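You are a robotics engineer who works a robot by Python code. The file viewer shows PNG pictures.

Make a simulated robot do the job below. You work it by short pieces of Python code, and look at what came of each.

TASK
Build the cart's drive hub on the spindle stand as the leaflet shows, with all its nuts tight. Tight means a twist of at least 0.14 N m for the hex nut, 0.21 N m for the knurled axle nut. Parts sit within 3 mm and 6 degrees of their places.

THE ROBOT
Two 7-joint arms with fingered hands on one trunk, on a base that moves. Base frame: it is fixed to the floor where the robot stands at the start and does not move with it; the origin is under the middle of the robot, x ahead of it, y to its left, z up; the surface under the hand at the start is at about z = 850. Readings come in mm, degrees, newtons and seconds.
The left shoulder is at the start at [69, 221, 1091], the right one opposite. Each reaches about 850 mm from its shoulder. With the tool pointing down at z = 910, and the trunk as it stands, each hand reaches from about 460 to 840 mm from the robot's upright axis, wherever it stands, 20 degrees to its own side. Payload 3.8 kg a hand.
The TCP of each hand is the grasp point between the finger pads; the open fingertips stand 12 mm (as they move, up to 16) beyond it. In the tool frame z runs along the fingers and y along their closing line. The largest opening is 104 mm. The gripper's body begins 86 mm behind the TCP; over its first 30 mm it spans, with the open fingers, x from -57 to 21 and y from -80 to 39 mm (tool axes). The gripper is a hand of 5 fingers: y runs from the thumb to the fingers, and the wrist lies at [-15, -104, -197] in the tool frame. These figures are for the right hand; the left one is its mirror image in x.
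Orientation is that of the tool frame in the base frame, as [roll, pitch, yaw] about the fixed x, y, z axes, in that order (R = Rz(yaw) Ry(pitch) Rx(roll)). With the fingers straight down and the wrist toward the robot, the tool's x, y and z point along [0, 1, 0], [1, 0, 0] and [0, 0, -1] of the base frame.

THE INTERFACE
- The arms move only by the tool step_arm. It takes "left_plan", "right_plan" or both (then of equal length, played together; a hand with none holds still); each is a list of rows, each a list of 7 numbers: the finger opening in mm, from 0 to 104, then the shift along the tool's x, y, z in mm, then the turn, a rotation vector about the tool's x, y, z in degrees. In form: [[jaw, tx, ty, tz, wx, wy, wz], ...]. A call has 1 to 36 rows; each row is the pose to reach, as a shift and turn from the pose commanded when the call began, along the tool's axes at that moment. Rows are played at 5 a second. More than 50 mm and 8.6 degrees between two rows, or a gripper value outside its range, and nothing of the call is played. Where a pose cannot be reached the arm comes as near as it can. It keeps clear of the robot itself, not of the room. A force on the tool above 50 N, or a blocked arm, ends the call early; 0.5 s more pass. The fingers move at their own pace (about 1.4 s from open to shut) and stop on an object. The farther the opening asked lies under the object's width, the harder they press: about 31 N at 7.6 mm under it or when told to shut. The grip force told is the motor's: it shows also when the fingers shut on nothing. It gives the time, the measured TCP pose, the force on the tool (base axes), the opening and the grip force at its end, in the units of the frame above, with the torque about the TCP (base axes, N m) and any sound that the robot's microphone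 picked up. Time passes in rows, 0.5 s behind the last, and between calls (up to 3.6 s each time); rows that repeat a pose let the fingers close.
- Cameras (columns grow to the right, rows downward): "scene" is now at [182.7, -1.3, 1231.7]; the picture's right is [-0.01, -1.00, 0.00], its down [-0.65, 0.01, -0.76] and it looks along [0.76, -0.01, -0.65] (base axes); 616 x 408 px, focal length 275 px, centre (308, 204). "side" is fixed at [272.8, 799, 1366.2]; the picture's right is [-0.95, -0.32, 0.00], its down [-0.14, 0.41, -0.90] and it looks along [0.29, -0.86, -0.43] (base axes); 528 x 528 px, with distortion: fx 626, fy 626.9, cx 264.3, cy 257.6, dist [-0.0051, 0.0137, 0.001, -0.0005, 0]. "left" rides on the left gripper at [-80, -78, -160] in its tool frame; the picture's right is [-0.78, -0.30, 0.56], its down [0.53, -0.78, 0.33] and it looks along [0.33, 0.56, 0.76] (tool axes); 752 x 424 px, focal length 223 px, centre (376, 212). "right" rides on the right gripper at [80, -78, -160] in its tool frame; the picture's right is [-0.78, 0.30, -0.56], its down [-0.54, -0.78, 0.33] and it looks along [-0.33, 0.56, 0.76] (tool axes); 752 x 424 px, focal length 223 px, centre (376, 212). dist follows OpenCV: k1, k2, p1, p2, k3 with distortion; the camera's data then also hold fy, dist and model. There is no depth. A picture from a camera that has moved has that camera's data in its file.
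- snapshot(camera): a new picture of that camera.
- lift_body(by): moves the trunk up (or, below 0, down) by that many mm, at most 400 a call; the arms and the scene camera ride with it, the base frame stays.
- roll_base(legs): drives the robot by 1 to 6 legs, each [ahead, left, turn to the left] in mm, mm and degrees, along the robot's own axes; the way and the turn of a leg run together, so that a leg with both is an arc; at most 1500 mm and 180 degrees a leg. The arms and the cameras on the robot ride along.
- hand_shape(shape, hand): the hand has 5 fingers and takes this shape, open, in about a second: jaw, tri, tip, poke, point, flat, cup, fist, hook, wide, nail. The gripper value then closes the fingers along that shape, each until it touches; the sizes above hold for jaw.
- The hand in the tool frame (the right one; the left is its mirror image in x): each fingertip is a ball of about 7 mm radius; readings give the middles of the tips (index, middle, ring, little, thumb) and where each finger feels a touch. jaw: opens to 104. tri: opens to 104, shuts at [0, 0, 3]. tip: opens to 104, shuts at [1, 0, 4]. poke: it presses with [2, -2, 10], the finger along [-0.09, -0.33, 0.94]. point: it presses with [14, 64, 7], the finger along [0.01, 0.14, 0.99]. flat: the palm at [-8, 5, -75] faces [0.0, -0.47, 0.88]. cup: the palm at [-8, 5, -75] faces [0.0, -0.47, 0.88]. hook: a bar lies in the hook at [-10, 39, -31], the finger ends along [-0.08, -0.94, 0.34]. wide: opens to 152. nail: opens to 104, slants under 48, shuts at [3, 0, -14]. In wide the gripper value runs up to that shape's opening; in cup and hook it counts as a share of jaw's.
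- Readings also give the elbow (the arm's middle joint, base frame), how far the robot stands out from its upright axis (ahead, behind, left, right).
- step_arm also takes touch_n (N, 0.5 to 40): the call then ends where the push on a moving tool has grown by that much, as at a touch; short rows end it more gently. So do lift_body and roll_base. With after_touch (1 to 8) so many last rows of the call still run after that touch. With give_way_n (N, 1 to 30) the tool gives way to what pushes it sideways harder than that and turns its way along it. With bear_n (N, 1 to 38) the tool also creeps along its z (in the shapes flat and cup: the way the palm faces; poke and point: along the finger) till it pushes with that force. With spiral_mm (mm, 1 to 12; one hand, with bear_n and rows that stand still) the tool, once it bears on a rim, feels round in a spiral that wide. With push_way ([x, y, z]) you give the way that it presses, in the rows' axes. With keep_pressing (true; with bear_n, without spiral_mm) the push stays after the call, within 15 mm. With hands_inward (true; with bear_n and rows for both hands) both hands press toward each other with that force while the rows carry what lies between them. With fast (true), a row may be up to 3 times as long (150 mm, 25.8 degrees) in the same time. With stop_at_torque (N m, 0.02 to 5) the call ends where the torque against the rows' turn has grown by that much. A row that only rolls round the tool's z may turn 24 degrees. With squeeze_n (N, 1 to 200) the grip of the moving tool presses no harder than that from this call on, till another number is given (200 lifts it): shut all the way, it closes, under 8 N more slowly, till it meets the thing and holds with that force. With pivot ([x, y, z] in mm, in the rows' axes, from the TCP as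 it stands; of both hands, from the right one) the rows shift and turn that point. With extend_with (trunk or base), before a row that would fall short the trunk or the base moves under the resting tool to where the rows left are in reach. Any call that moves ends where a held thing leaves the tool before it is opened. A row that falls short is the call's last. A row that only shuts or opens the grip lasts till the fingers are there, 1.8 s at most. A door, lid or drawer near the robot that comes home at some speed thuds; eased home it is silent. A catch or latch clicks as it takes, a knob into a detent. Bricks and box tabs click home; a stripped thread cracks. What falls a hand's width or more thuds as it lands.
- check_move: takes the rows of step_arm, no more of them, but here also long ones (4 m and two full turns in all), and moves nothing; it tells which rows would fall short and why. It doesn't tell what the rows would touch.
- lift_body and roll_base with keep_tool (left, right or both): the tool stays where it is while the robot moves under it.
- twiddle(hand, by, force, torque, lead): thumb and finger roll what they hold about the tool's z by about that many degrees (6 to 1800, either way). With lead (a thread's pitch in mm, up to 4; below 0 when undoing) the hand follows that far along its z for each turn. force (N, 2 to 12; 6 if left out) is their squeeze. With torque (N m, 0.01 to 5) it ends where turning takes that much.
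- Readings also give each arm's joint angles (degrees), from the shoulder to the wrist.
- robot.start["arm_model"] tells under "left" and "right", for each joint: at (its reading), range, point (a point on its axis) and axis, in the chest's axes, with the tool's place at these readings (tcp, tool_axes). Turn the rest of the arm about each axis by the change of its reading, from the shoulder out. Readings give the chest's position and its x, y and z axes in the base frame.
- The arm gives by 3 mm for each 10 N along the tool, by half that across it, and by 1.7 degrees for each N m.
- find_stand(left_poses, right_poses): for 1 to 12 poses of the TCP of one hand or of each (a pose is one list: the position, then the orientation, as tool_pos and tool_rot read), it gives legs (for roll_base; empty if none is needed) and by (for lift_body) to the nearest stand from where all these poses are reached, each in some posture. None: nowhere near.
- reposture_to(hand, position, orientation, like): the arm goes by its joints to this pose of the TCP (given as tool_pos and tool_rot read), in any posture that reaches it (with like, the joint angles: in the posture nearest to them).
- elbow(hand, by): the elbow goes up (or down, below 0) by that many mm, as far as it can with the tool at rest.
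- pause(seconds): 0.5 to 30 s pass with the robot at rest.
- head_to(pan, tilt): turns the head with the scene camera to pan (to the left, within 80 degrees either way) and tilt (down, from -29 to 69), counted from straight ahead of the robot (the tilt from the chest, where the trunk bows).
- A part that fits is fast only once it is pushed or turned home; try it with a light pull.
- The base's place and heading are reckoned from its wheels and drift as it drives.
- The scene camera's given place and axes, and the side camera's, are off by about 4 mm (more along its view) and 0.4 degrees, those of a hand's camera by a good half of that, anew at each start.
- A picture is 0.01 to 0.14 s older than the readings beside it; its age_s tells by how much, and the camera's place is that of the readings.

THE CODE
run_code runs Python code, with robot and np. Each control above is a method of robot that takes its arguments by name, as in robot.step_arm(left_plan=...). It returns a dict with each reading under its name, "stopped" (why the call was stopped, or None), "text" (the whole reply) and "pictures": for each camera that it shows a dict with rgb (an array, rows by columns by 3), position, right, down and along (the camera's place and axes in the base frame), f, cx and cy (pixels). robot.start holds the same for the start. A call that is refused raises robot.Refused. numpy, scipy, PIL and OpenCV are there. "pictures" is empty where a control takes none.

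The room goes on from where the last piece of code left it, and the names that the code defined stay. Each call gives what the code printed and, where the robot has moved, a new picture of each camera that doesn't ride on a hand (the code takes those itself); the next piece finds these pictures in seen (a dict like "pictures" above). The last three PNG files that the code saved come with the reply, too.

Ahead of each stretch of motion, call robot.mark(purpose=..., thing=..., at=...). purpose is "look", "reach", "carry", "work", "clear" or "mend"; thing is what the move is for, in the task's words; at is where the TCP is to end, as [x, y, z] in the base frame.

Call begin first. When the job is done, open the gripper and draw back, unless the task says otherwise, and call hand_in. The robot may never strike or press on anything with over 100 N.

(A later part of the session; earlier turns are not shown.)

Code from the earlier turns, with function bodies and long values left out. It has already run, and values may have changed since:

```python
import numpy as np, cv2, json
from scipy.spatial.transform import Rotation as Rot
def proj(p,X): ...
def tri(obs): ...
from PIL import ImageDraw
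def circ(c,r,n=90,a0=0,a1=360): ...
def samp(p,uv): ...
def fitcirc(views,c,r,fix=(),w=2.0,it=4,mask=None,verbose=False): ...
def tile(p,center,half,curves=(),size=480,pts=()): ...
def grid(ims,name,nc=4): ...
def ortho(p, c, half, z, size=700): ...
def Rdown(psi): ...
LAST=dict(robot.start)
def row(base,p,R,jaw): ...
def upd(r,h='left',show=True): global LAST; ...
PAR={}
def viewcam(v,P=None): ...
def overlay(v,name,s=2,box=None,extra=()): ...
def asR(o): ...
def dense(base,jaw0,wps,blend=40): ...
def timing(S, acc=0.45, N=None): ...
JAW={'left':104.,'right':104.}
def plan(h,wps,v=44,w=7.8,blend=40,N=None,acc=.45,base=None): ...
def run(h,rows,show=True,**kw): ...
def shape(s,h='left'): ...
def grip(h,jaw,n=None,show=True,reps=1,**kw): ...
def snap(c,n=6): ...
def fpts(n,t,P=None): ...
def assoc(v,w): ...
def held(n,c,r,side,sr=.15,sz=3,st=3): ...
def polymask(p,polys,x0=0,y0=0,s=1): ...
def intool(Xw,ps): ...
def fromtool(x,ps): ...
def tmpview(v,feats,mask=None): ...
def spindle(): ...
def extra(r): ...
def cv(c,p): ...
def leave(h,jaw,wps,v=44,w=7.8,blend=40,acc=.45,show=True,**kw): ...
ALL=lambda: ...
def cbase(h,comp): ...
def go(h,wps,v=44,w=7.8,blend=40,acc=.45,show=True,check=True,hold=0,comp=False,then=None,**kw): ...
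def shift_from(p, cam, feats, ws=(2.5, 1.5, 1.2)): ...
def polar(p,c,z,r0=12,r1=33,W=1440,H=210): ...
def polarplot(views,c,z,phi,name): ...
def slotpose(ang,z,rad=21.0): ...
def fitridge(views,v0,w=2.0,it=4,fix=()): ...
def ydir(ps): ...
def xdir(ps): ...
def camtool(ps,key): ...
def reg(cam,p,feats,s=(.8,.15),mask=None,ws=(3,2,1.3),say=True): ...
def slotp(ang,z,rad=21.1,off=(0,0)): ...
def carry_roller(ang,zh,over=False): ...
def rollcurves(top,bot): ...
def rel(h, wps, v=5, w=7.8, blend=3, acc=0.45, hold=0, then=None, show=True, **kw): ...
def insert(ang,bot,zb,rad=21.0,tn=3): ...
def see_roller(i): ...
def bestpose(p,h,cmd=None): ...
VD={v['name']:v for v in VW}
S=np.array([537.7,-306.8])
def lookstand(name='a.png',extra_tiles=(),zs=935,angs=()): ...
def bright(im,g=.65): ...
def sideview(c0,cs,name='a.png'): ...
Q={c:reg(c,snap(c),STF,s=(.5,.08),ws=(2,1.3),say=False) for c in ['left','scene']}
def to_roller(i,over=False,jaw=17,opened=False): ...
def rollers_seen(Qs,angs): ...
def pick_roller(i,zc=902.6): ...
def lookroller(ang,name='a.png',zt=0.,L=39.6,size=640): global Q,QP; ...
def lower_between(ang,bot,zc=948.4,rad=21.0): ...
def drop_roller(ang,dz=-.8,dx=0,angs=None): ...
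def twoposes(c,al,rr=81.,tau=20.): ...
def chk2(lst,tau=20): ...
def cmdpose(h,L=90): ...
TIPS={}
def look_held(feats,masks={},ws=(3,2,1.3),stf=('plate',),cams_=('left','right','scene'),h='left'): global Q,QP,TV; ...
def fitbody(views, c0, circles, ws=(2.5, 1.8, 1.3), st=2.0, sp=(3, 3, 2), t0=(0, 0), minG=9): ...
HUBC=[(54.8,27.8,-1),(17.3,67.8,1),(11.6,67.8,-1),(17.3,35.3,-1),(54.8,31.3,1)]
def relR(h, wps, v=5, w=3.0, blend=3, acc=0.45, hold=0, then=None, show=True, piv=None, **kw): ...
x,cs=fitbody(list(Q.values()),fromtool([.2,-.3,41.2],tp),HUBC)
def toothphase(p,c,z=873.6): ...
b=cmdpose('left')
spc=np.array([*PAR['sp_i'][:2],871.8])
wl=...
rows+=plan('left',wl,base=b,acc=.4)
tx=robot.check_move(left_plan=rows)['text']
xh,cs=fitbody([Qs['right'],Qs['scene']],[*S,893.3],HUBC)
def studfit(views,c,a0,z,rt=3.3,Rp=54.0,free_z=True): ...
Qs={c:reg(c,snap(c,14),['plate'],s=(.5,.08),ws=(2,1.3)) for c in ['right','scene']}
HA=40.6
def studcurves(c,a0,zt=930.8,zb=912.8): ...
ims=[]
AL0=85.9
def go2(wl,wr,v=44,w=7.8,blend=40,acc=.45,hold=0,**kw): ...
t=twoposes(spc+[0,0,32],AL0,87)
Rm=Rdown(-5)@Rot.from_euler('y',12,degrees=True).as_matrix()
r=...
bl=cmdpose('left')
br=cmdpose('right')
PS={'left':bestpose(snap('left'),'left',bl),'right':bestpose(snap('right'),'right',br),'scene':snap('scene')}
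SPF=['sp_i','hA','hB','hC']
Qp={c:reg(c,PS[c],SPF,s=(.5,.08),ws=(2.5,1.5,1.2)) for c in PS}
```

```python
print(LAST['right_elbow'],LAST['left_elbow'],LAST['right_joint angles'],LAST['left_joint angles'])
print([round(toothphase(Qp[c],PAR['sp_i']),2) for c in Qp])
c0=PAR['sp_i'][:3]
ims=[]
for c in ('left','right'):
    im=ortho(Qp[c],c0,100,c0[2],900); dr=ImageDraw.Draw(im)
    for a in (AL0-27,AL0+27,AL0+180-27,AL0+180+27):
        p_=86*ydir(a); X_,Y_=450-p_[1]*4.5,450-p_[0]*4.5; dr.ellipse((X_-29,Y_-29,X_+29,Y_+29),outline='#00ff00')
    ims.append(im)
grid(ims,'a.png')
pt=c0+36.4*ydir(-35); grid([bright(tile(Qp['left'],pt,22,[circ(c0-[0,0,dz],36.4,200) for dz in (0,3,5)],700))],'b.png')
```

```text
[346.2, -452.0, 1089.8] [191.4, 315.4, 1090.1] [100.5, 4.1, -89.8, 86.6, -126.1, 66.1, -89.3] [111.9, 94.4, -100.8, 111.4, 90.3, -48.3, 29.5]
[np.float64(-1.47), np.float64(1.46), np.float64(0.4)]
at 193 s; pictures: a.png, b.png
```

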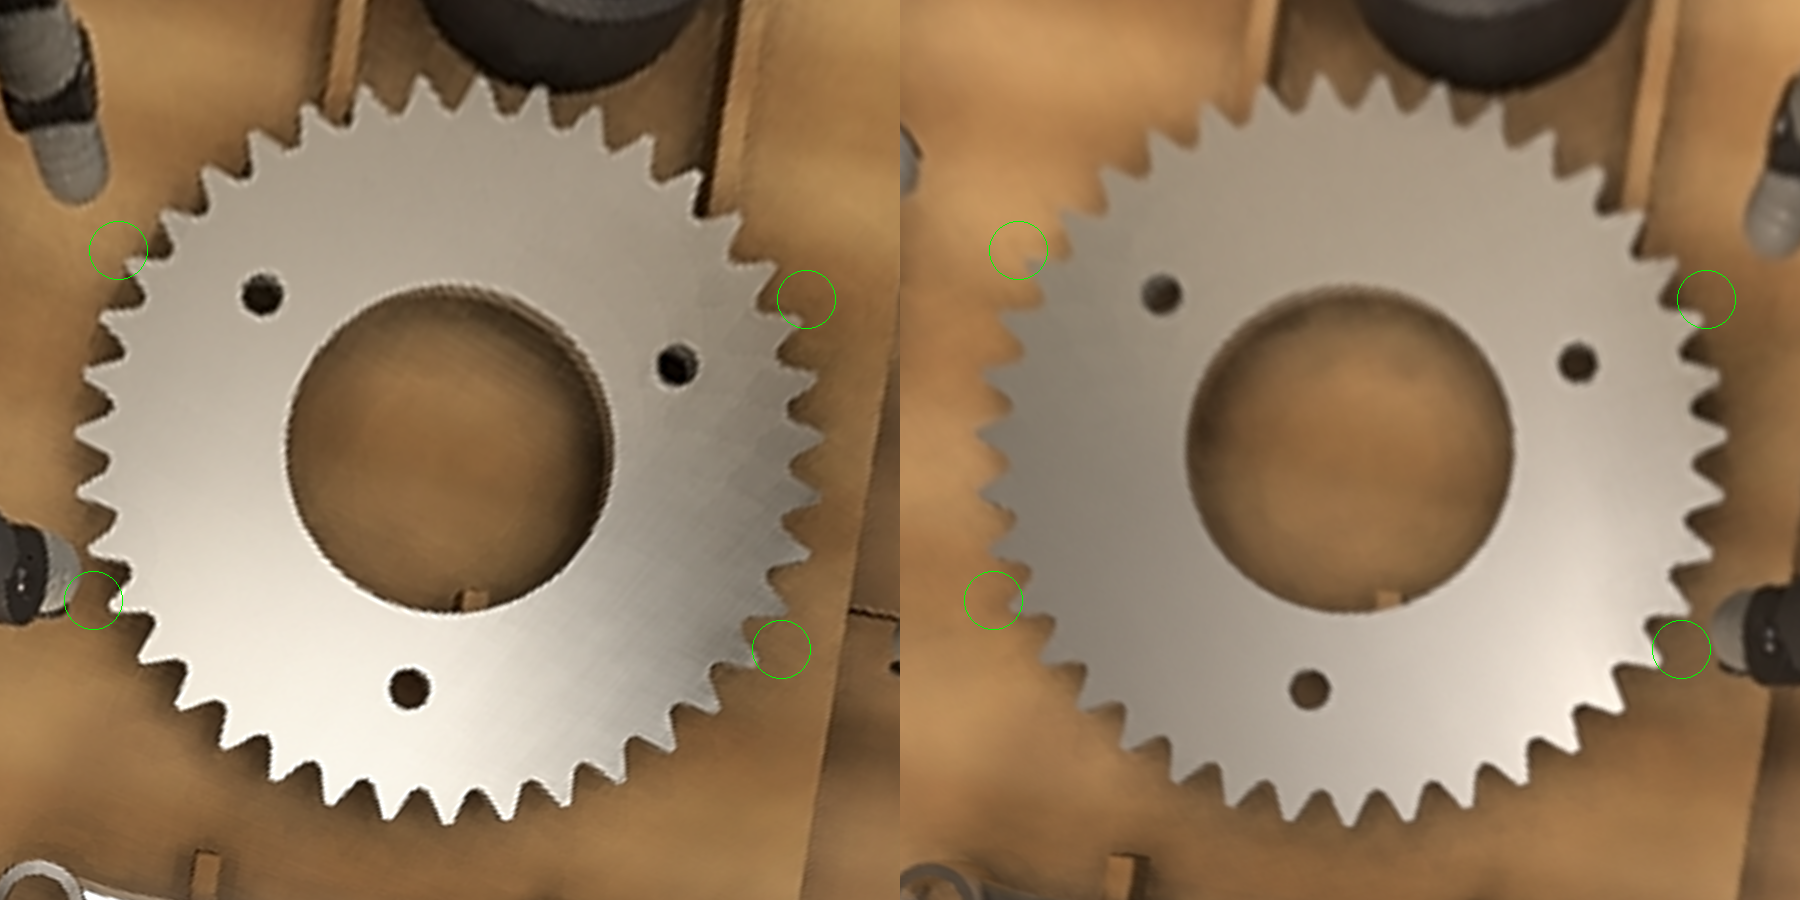

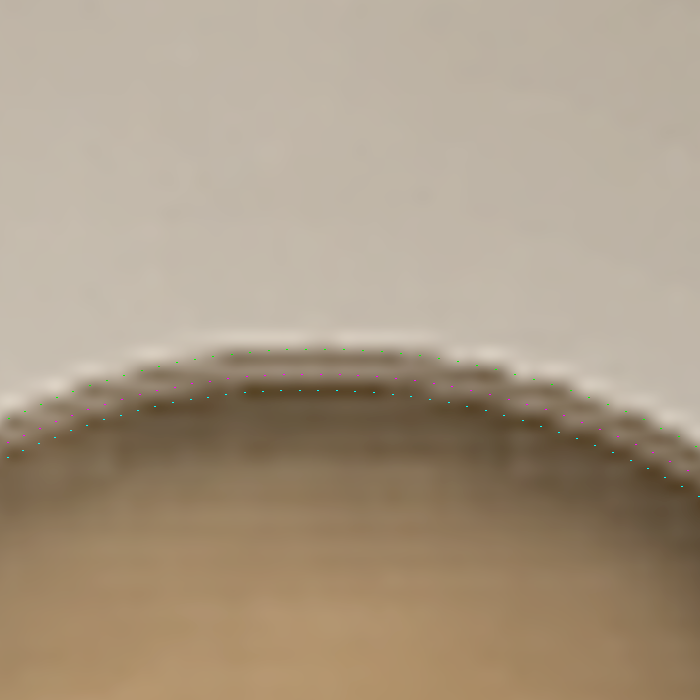

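```python
AL0=87.4
def tp2(c,al,rl,rr,tau=20.):
    return {'left':twoposes(c,al,rl,tau)['left'],'right':twoposes(c,al,rr,tau)['right']}
spc=np.array([*PAR['sp_i'][:2],871.8])+.6*ydir(-2.6)
t=tp2(spc,AL0,81.5,84.5); JL,JR=77.5,65.7
r=go2([(t['left'][0]+[0,0,14],t['left'][1],JL),(*t['left'],JL)],[(t['right'][0]+[0,0,14],t['right'][1],JR),(*t['right'],JR)],v=9,blend=6,hold=1)
print(r['left_fingertips'],r['right_fingertips'],r.get('left_touch'),r.get('right_touch'))
def look2(feats,c0,name='a.png',half=110,say=True):
    global PS,Qp,bl,br
    bl=cmdpose('left'); br=cmdpose('right'); print('cmd',bl[0],br[0])
    PS={'left':bestpose(snap('left'),'left',bl),'right':bestpose(snap('right'),'right',br),'scene':snap('scene')}
    Qp={c:reg(c,PS[c],feats,s=(.5,.08),ws=(2.5,1.5,1.2),say=say) for c in PS}
look2(SPF,spc)
for h in('left','right'):
    for i in (0,4):
        w=fromtool(TIPS[h][i],Qp[h]['tool']); d=w-PAR['sp_i'][:3]; print(h,i,'z %.1f r %.1f ang %.1f'%(w[2],np.linalg.norm(d[:2]),np.degrees(np.arctan2(d[1],d[0]))))
grid([tile(Qp[c],spc,110,[],800) for c in ('left','right')],'a.png')
```

```text
t 194.7 stopped: None
  left [592.9, 97.7, 877.0] [-179.9, 20.2, 87.2] F [-0.1, -0.1, -0.1] M [0.02, 0.0, 0.01] gap 81.9 grip 0.0
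  right [585.6, -72.3, 874.3] [180.0, -20.0, 87.2] F [-0.6, 0.4, 0.2] M [0.01, 0.02, 0.03] gap 64.6 grip 0.0
[[0.0, 45.9, 3.5], [9.1, -4.3, -47.2], [24.9, -6.7, -55.4], [37.9, -7.6, -61.5], [0.7, -47.4, 3.4]] [[-0.3, 40.9, 3.9], [-9.2, -2.7, -47.0], [-24.5, -6.5, -55.0], [-36.2, -7.9, -60.2], [-0.8, -39.8, 2.4]] None None
cmd [593.33  97.83 875.02] [585.71 -70.35 874.77]
 reg left [ 0.14 -0.06  0.82 -0.01 -0.02 -0.01] 120 0.2 [593.39  98.15 875.06]
 reg right [-0.54  0.47  1.17 -0.07  0.01 -0.  ] 121 0.23 [585.11 -71.37 873.56]
 reg scene [-0.02  0.07 -0.07 -0.01 -0.02 -0.  ] 77 0.19 
left 0 z 871.4 r 93.6 ang 57.6
left 4 z 872.5 r 94.2 ang 116.9
right 0 z 869.8 r 94.6 ang -67.5
right 4 z 870.8 r 94.5 ang -117.5
at 195 s; pictures: scene, side, a.png
```

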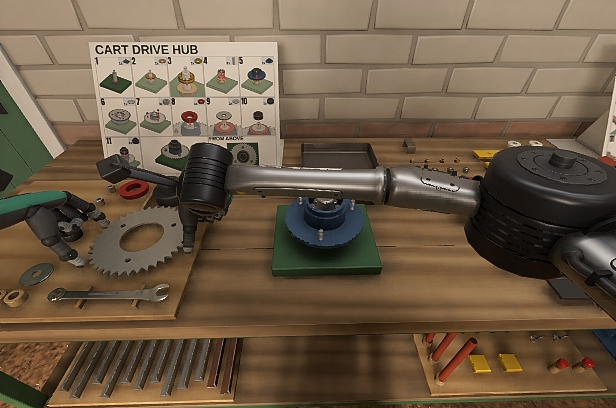

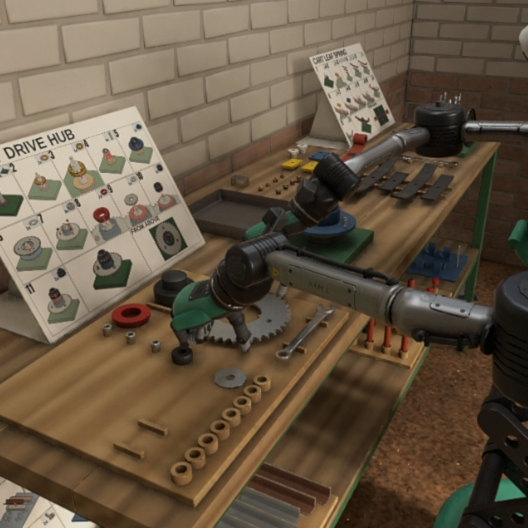

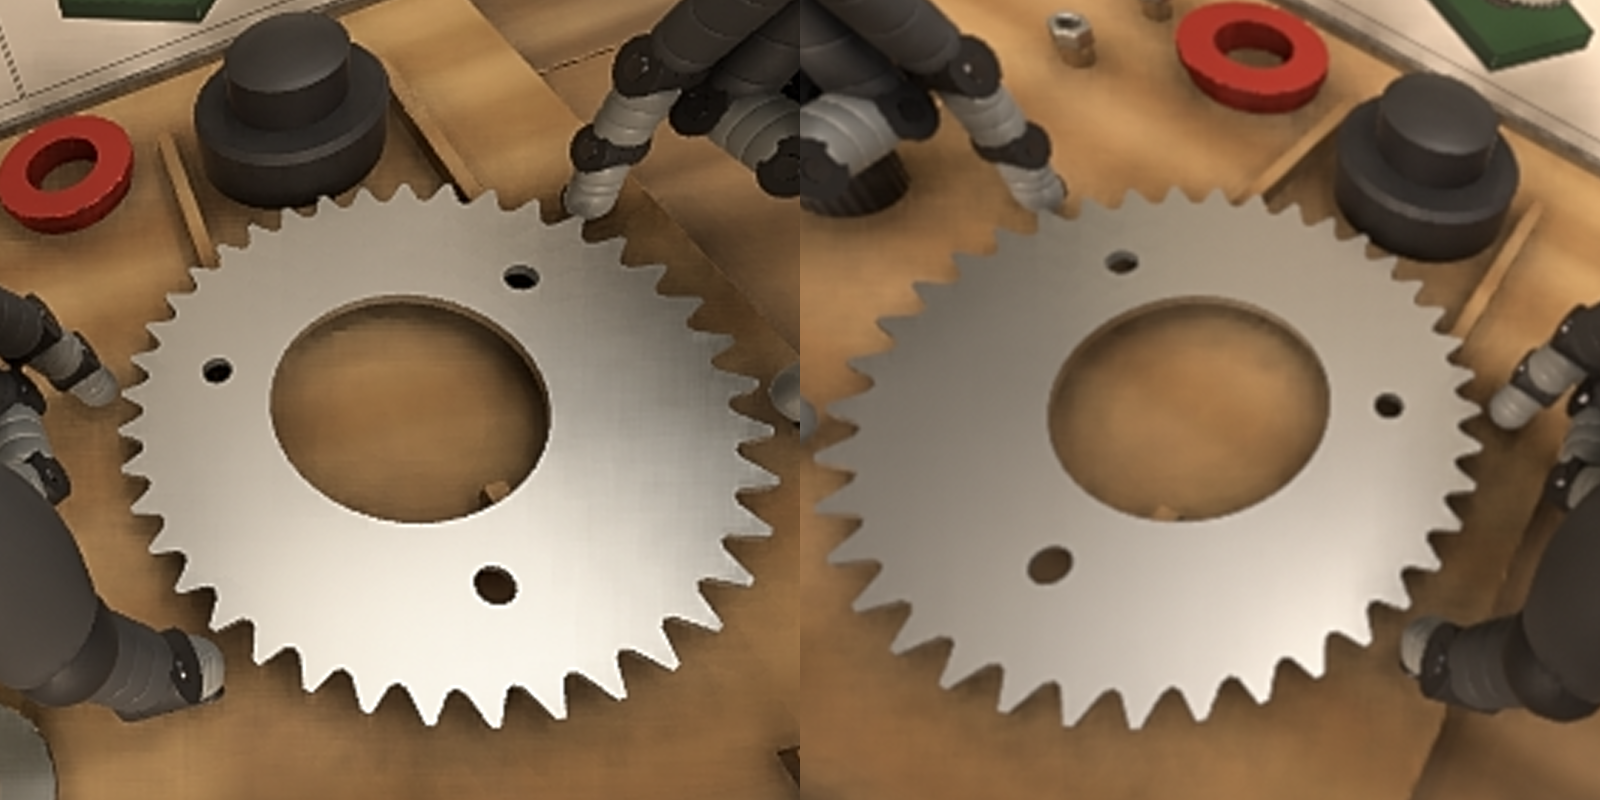

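```python
def rows2(dl,dr,n=1):
    a=[row(bl,bl[0]+np.array(dl,float),bl[1],JL)]*n; b=[row(br,br[0]+np.array(dr,float),br[1],JR)]*n; return a,b
def run2(a,b,**kw):
    r=robot.step_arm(left_plan=a,right_plan=b,**kw); JAW['left']=a[-1][0]; JAW['right']=b[-1][0]; upd(r,'both'); extra(r)
    for h in('left','right'): print('  ',h,r[h+'_fingertips'][0],r[h+'_fingertips'][4],r.get(h+'_touch'))
    return r
u=ydir(AL0)
a1,b1=rows2(-3*u+[0,0,-.9],3*u+[0,0,.2]); a2,b2=rows2(-5*u+[0,0,-.9],6*u+[0,0,.2],7)
robot.mark(purpose='reach',thing='sprocket (press both hands on its rim)',at=list(bl[0]-10*u))
r=run2(a1+a2,b1+b2,bear_n=12,hands_inward=True)
SPC=[(0,36.4,-1),(-4,36.4,1)]
def sprk(al): return SPC+[(0,4.45,0,*(54.03*ydir(al+120*k)[:2])) for k in range(3)]
def fitspr(views,c0,al0,t0=(0,0)):
    x,cs=fitbody(views,c0,sprk(al0),st=3,sp=(4,4,3),t0=t0,ws=(3.5,2.5,1.5))
    for it in range(2):
        R=Rot.from_rotvec(np.radians([x[3],x[4],0])).as_matrix(); ds=[]
        for k in range(3):
            h0=x[:3]+R@(54.03*ydir(al0+120*k))
            for p in views:
                f=fitcirc([p],h0,4.45,fix=(2,3),w=2.2); ds.append((f[:3]-h0)@xdir(al0+120*k))
        al0+=np.degrees(np.median(ds)/54.03)
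        x,cs=fitbody(views,x[:3],sprk(al0),st=3,sp=(4,4,3),t0=x[3:],ws=(1.5,1.2))
    print('hole angle',al0,'spread',np.round(ds,1)); return x,al0,cs
look2(['cp_t','rd_o','rd_i'],spc)
xs,als,cs=fitspr([Qp['left'],Qp['right']],PAR['sp_i'][:3],50.5)
grid([tile(Qp[c],spc,115,cs,800) for c in ('left','right')],'a.png')
```

```text
t 196.8 stopped: None
  left [594.0, 88.5, 875.2] [-179.8, 19.6, 87.2] F [1.3, 10.1, 2.2] M [0.1, 0.13, -0.32] gap 68.9 grip 1.4
  right [589.0, -60.3, 875.6] [-180.0, -19.7, 87.1] F [2.0, -8.4, 3.9] M [-0.11, 0.08, 0.2] gap 40.3 grip 1.9
   left [1.0, 42.3, 4.4] [10.5, -41.9, 2.8] [[-3.1, 38.8, 5.4], None, None, None, [8.3, -41.9, 5.0]]
   right [0.0, 30.2, 3.8] [-7.4, -23.4, 0.9] [None, None, None, None, [-7.6, -22.9, 5.5]]
cmd [592.65  84.46 874.79] [586.59 -55.47 874.29]
 reg left [ 0.05  0.41  0.1  -0.06  0.01 -0.02] 112 0.19 [592.95  87.64 874.71]
 reg right [ 0.64  0.99  0.61 -0.15  0.09  0.02] 119 0.22 [587.28 -59.97 874.65]
 reg scene [ 0.08 -0.02  0.03  0.01  0.02  0.01] 53 0.22 
body [585.4   16.52 875.61   0.07   6.4 ] 160 0.31
body [584.45  16.85 877.43   1.31   6.54] 176 0.3
body [582.4   17.44 877.92   0.44   3.06] 205 0.19
hole angle 50.64558540144281 spread [-0.3  0.8  0.   1.1 -8.8  0. ]
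at 197 s; pictures: scene, side, a.png
```

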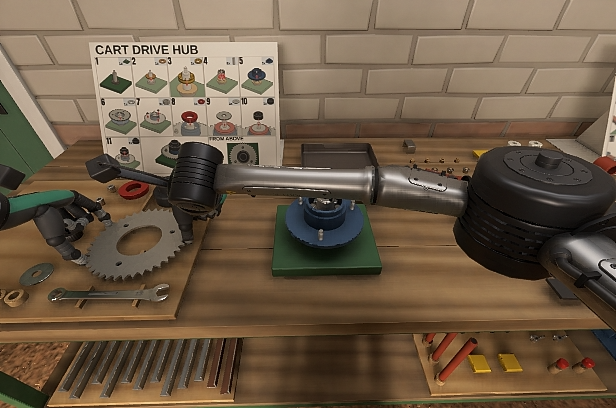

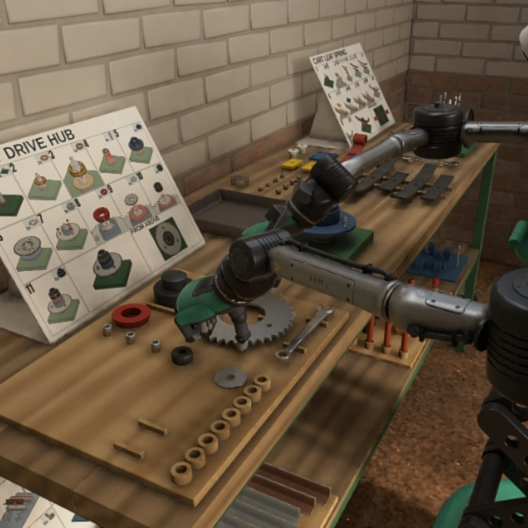

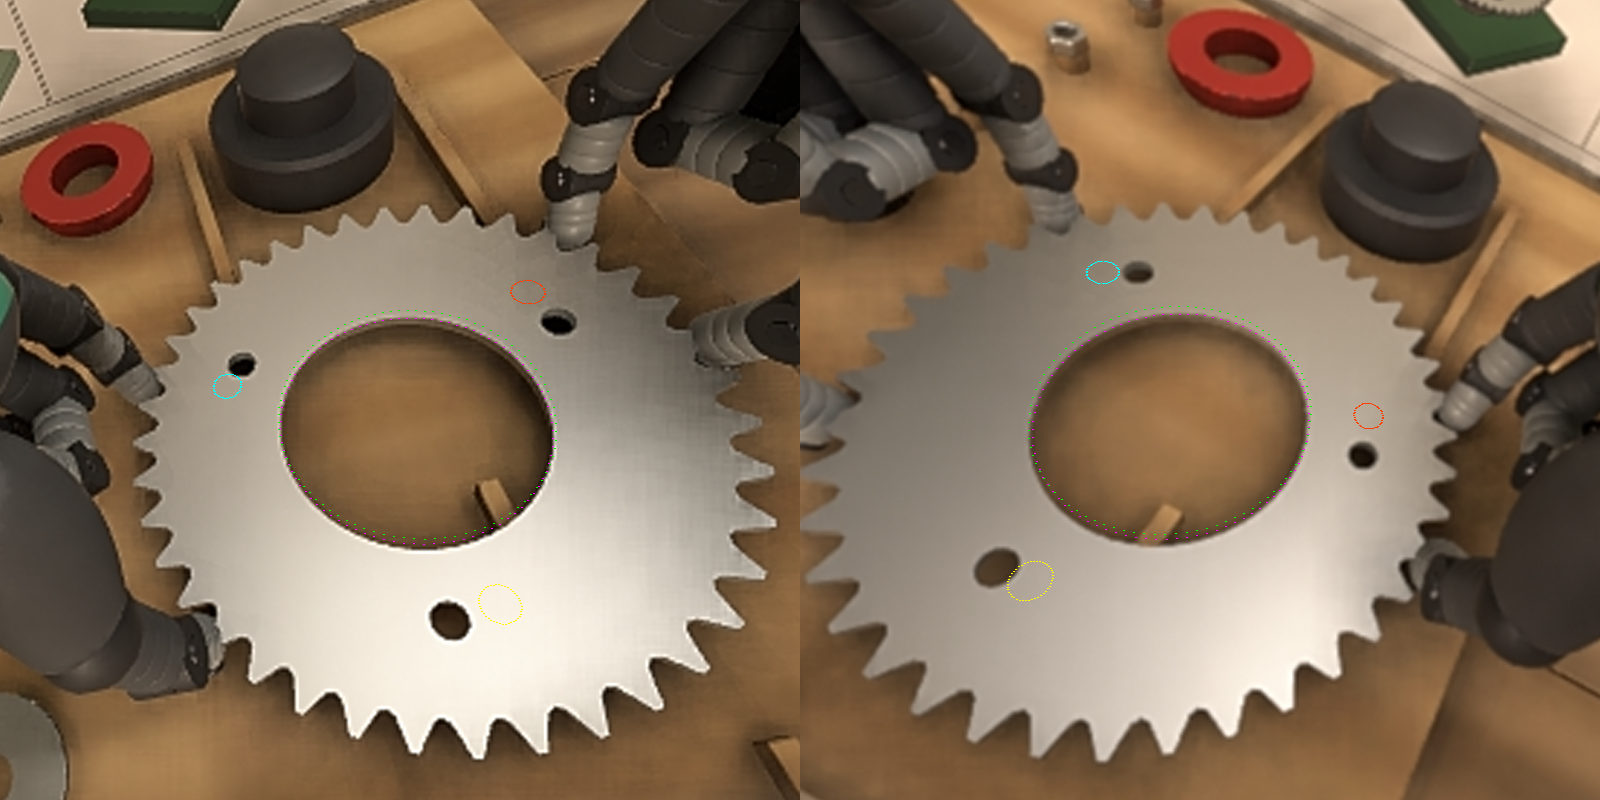

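```python
print(TIPS)
xs,als,cs=fitspr([Qp['left'],Qp['right']],[582,17,873.6],39.5)
ims=[]
for h in('left','right'):
    for i in (0,4):
        w=fromtool(TIPS[h][i],Qp[h]['tool']); d=w-xs[:3]; an=np.degrees(np.arctan2(d[1],d[0]))
        print(h,i,'z %.1f r %.1f ang %.1f tooth phase %.2f'%(w[2],np.linalg.norm(d[:2]),an,((an-als)/(360/39))%1))
        for c in('left','right','scene'): ims.append(bright(tile(Qp[c],w,22,[circ(w,6.5,30)],420),.8))
grid(ims,'a.png',3)
```

```text
{'left': array([[  1.13,  42.04,   4.21],
       [  9.14,  -4.05, -51.72],
       [ 25.19,  -5.95, -59.74],
       [ 36.12,  -8.1 , -65.76],
       [ 10.01, -42.11,   2.19]]), 'right': array([[  0.04,  29.79,   4.03],
       [ -9.02,  -3.25, -57.12],
       [-24.84,  -7.22, -64.22],
       [-35.97,  -7.1 , -69.11],
       [ -7.94, -23.21,   1.04]])}
body [580.66  17.69 877.14   0.11  -2.41] 387 0.33
body [580.58  17.52 876.93   0.78  -2.85] 383 0.31
body [580.6   17.51 876.83   0.67  -3.04] 388 0.3
hole angle 38.73299080808725 spread [ 2.2 -2.4 -0.5  0.1 -0.2 -0.7]
left 0 z 870.2 r 86.8 ang 51.3 tooth phase 0.36
left 4 z 869.4 r 86.0 ang 109.9 tooth phase 0.71
right 0 z 870.8 r 85.8 ang -64.8 tooth phase 0.78
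right 4 z 871.0 r 85.1 ang -101.4 tooth phase 0.82
at 197 s; pictures: a.png
```

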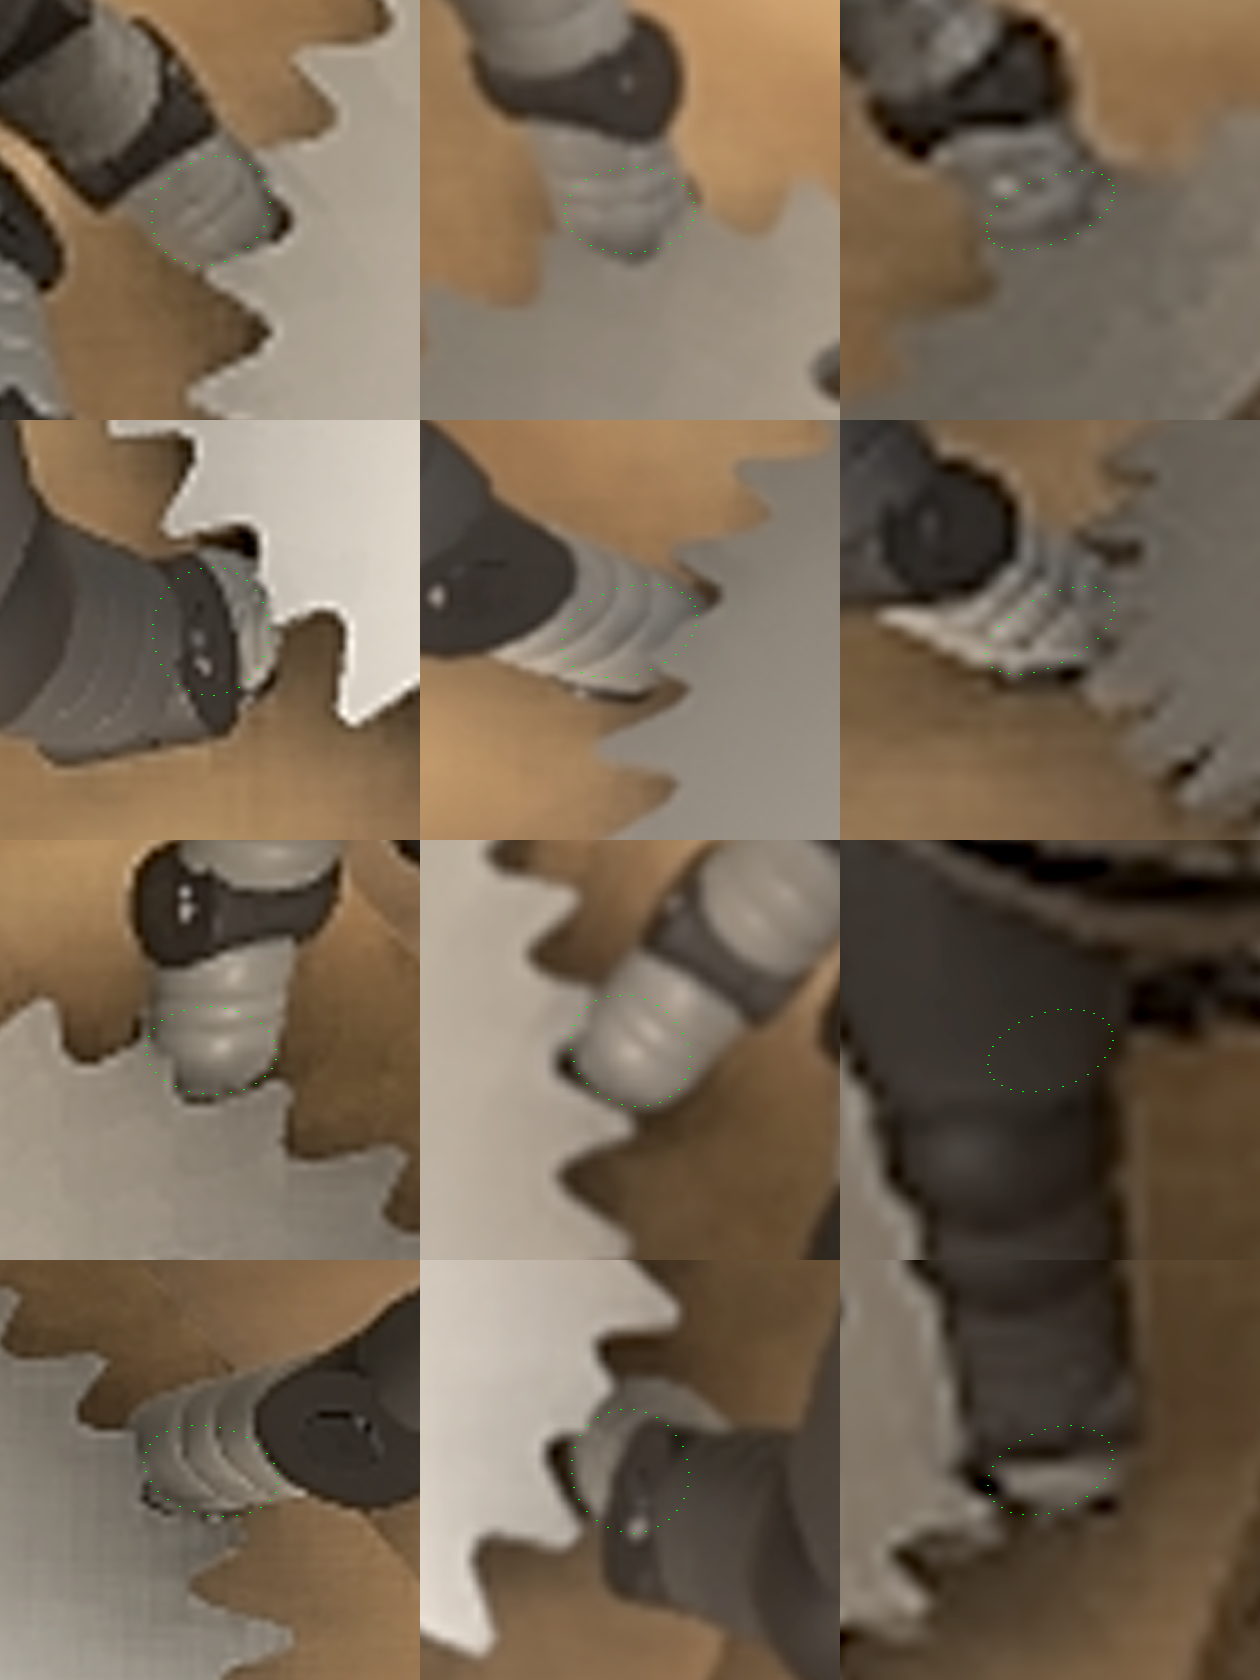

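```python
def holeblob(p,Xg,rad=7.5):
    # dark blob's centre near the guessed place, measured on the plate's top plane
    a=np.linspace(rad*1.6,-rad*1.6,81); Y_,X_=np.meshgrid(Xg[1]+a,Xg[0]+a); Pw=np.stack([X_,Y_,np.full_like(X_,Xg[2])],-1)
    g=samp(p,proj(p,Pw))[...,2]; hi=np.percentile(g,70); lo=np.percentile(g,3); w=np.clip((hi*.8+lo*.2-g)/(.35*(hi-lo)),0,1)
    return proj(p,(Pw*w[...,None]).sum((0,1))/w.sum())
def holes3(views,c,al,t=(0,0)):
    R=Rot.from_rotvec(np.radians([t[0],t[1],0])).as_matrix(); Hs=[]
    for k in range(3):
        Xg=np.array(c[:3])+R@(54.03*ydir(al+120*k))
        for it in range(2): Xg=tri([(p,holeblob(p,Xg)) for p in views])
        Hs.append(Xg)
    Hs=np.array(Hs); c=Hs.mean(0); n=np.cross(Hs[1]-Hs[0],Hs[2]-Hs[0]); n/=np.linalg.norm(n)
    an=[(np.degrees(np.arctan2(*(Hs[k]-c)[1::-1]))-120*k-al+180)%360-180+al for k in range(3)]
    t=np.degrees([-n[1],n[0]]); print('holes centre',c,'tilt',t,'angles',np.array(an),'radii',np.linalg.norm(Hs-c,axis=1)); return c,np.mean(an),t
c,al,t=holes3([Qp['left'],Qp['right']],[582,17,873.6],39.5)
x,cs=fitbody([Qp['left'],Qp['right']],c,sprk(al),t0=t,ws=(1.5,1.2))
grid([tile(Qp[k],spc,115,cs,800) for k in ('left','right')],'a.png')
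```

```text
holes centre [581.14  17.57 873.59] tilt [0.31 0.34] angles [39.2  38.97 39.15] radii [53.96 54.04 54.19]
body [581.12  17.65 873.83   0.1    0.03] 348 0.25
at 197 s; pictures: a.png
```

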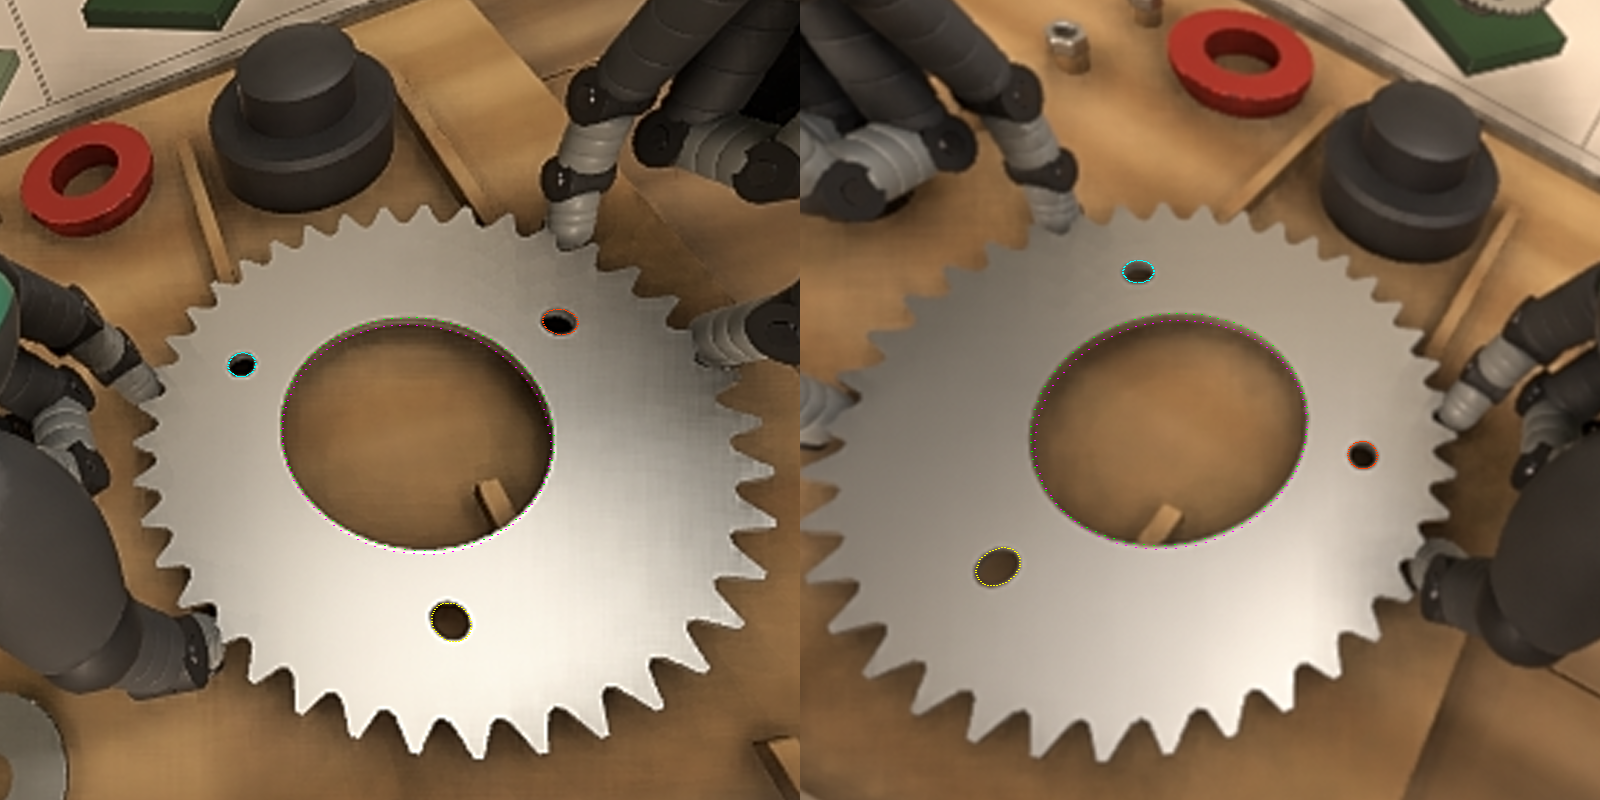

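```python
def move2(dl,dr,wl=(0,0,0),wr=(0,0,0),N=4,hold=2,jl=None,jr=None,**kw):
    global bl,br
    bl=cmdpose('left'); br=cmdpose('right'); A=[];B=[]
    for f in list(timing(1.,1e3,N) if N<3 else (1-np.cos(np.pi*np.arange(1,N+1)/N))/2)+[1.]*hold:
        A.append(row(bl,bl[0]+f*np.array(dl,float),Rot.from_rotvec(np.radians(f*np.array(wl,float))).as_matrix()@bl[1],JAW['left'] if jl is None else jl))
        B.append(row(br,br[0]+f*np.array(dr,float),Rot.from_rotvec(np.radians(f*np.array(wr,float))).as_matrix()@br[1],JAW['right'] if jr is None else jr))
    return run2(A,B,**kw)
robot.mark(purpose='carry',thing='sprocket (even out the hold, begin to lift)',at=list(bl[0]+[0,0,3]))
r=move2(-1*u+[0,0,3],1*u+[0,0,3],(0,0,-6),(0,0,8),N=4,hold=3)
look2(['cp_t','rd_o','rd_i'],spc)
c,al,t=holes3([Qp['left'],Qp['right']],c,al)
x,cs=fitbody([Qp['left'],Qp['right']],c,sprk(al),t0=t,ws=(1.5,1.2))
grid([tile(Qp[k],spc,115,cs,800) for k in ('left','right')],'a.png')
```

```text
t 198.7 stopped: None
  left [594.1, 86.8, 875.9] [-179.8, 19.7, 81.2] F [1.0, 8.9, -1.1] M [0.0, -0.05, -0.12] gap 68.8 grip 0.8
  right [586.1, -59.3, 875.7] [-179.9, -19.7, 95.8] F [-2.3, -8.8, -1.6] M [-0.04, -0.06, 0.33] gap 67.7 grip 0.0
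   left [0.9, 43.0, 2.9] [7.8, -43.1, 2.5] [[-3.6, 40.3, 4.5], None, None, None, [2.8, -40.7, 2.9]]
   right [0.0, 41.3, 3.9] [-0.4, -44.8, 2.5] [[3.8, 39.2, 6.6], None, None, None, [5.5, -43.3, 4.9]]
cmd [592.73  83.11 877.26] [586.64 -54.33 877.42]
 reg left [-0.39  0.83  0.23 -0.11 -0.04 -0.04] 112 0.18 [593.17  86.63 875.46]
 reg right [ 0.17  1.17  0.58 -0.16  0.03  0.  ] 113 0.22 [585.58 -58.39 875.41]
 reg scene [ 0.02  0.02  0.   -0.    0.01  0.  ] 53 0.2 
holes centre [576.92  17.81 874.33] tilt [-1.54  0.09] angles [31.29 31.14 31.17] radii [54.   53.95 54.11]
body [576.94  17.85 874.38  -1.15  -0.06] 354 0.2
at 199 s; pictures: scene, side, a.png
```

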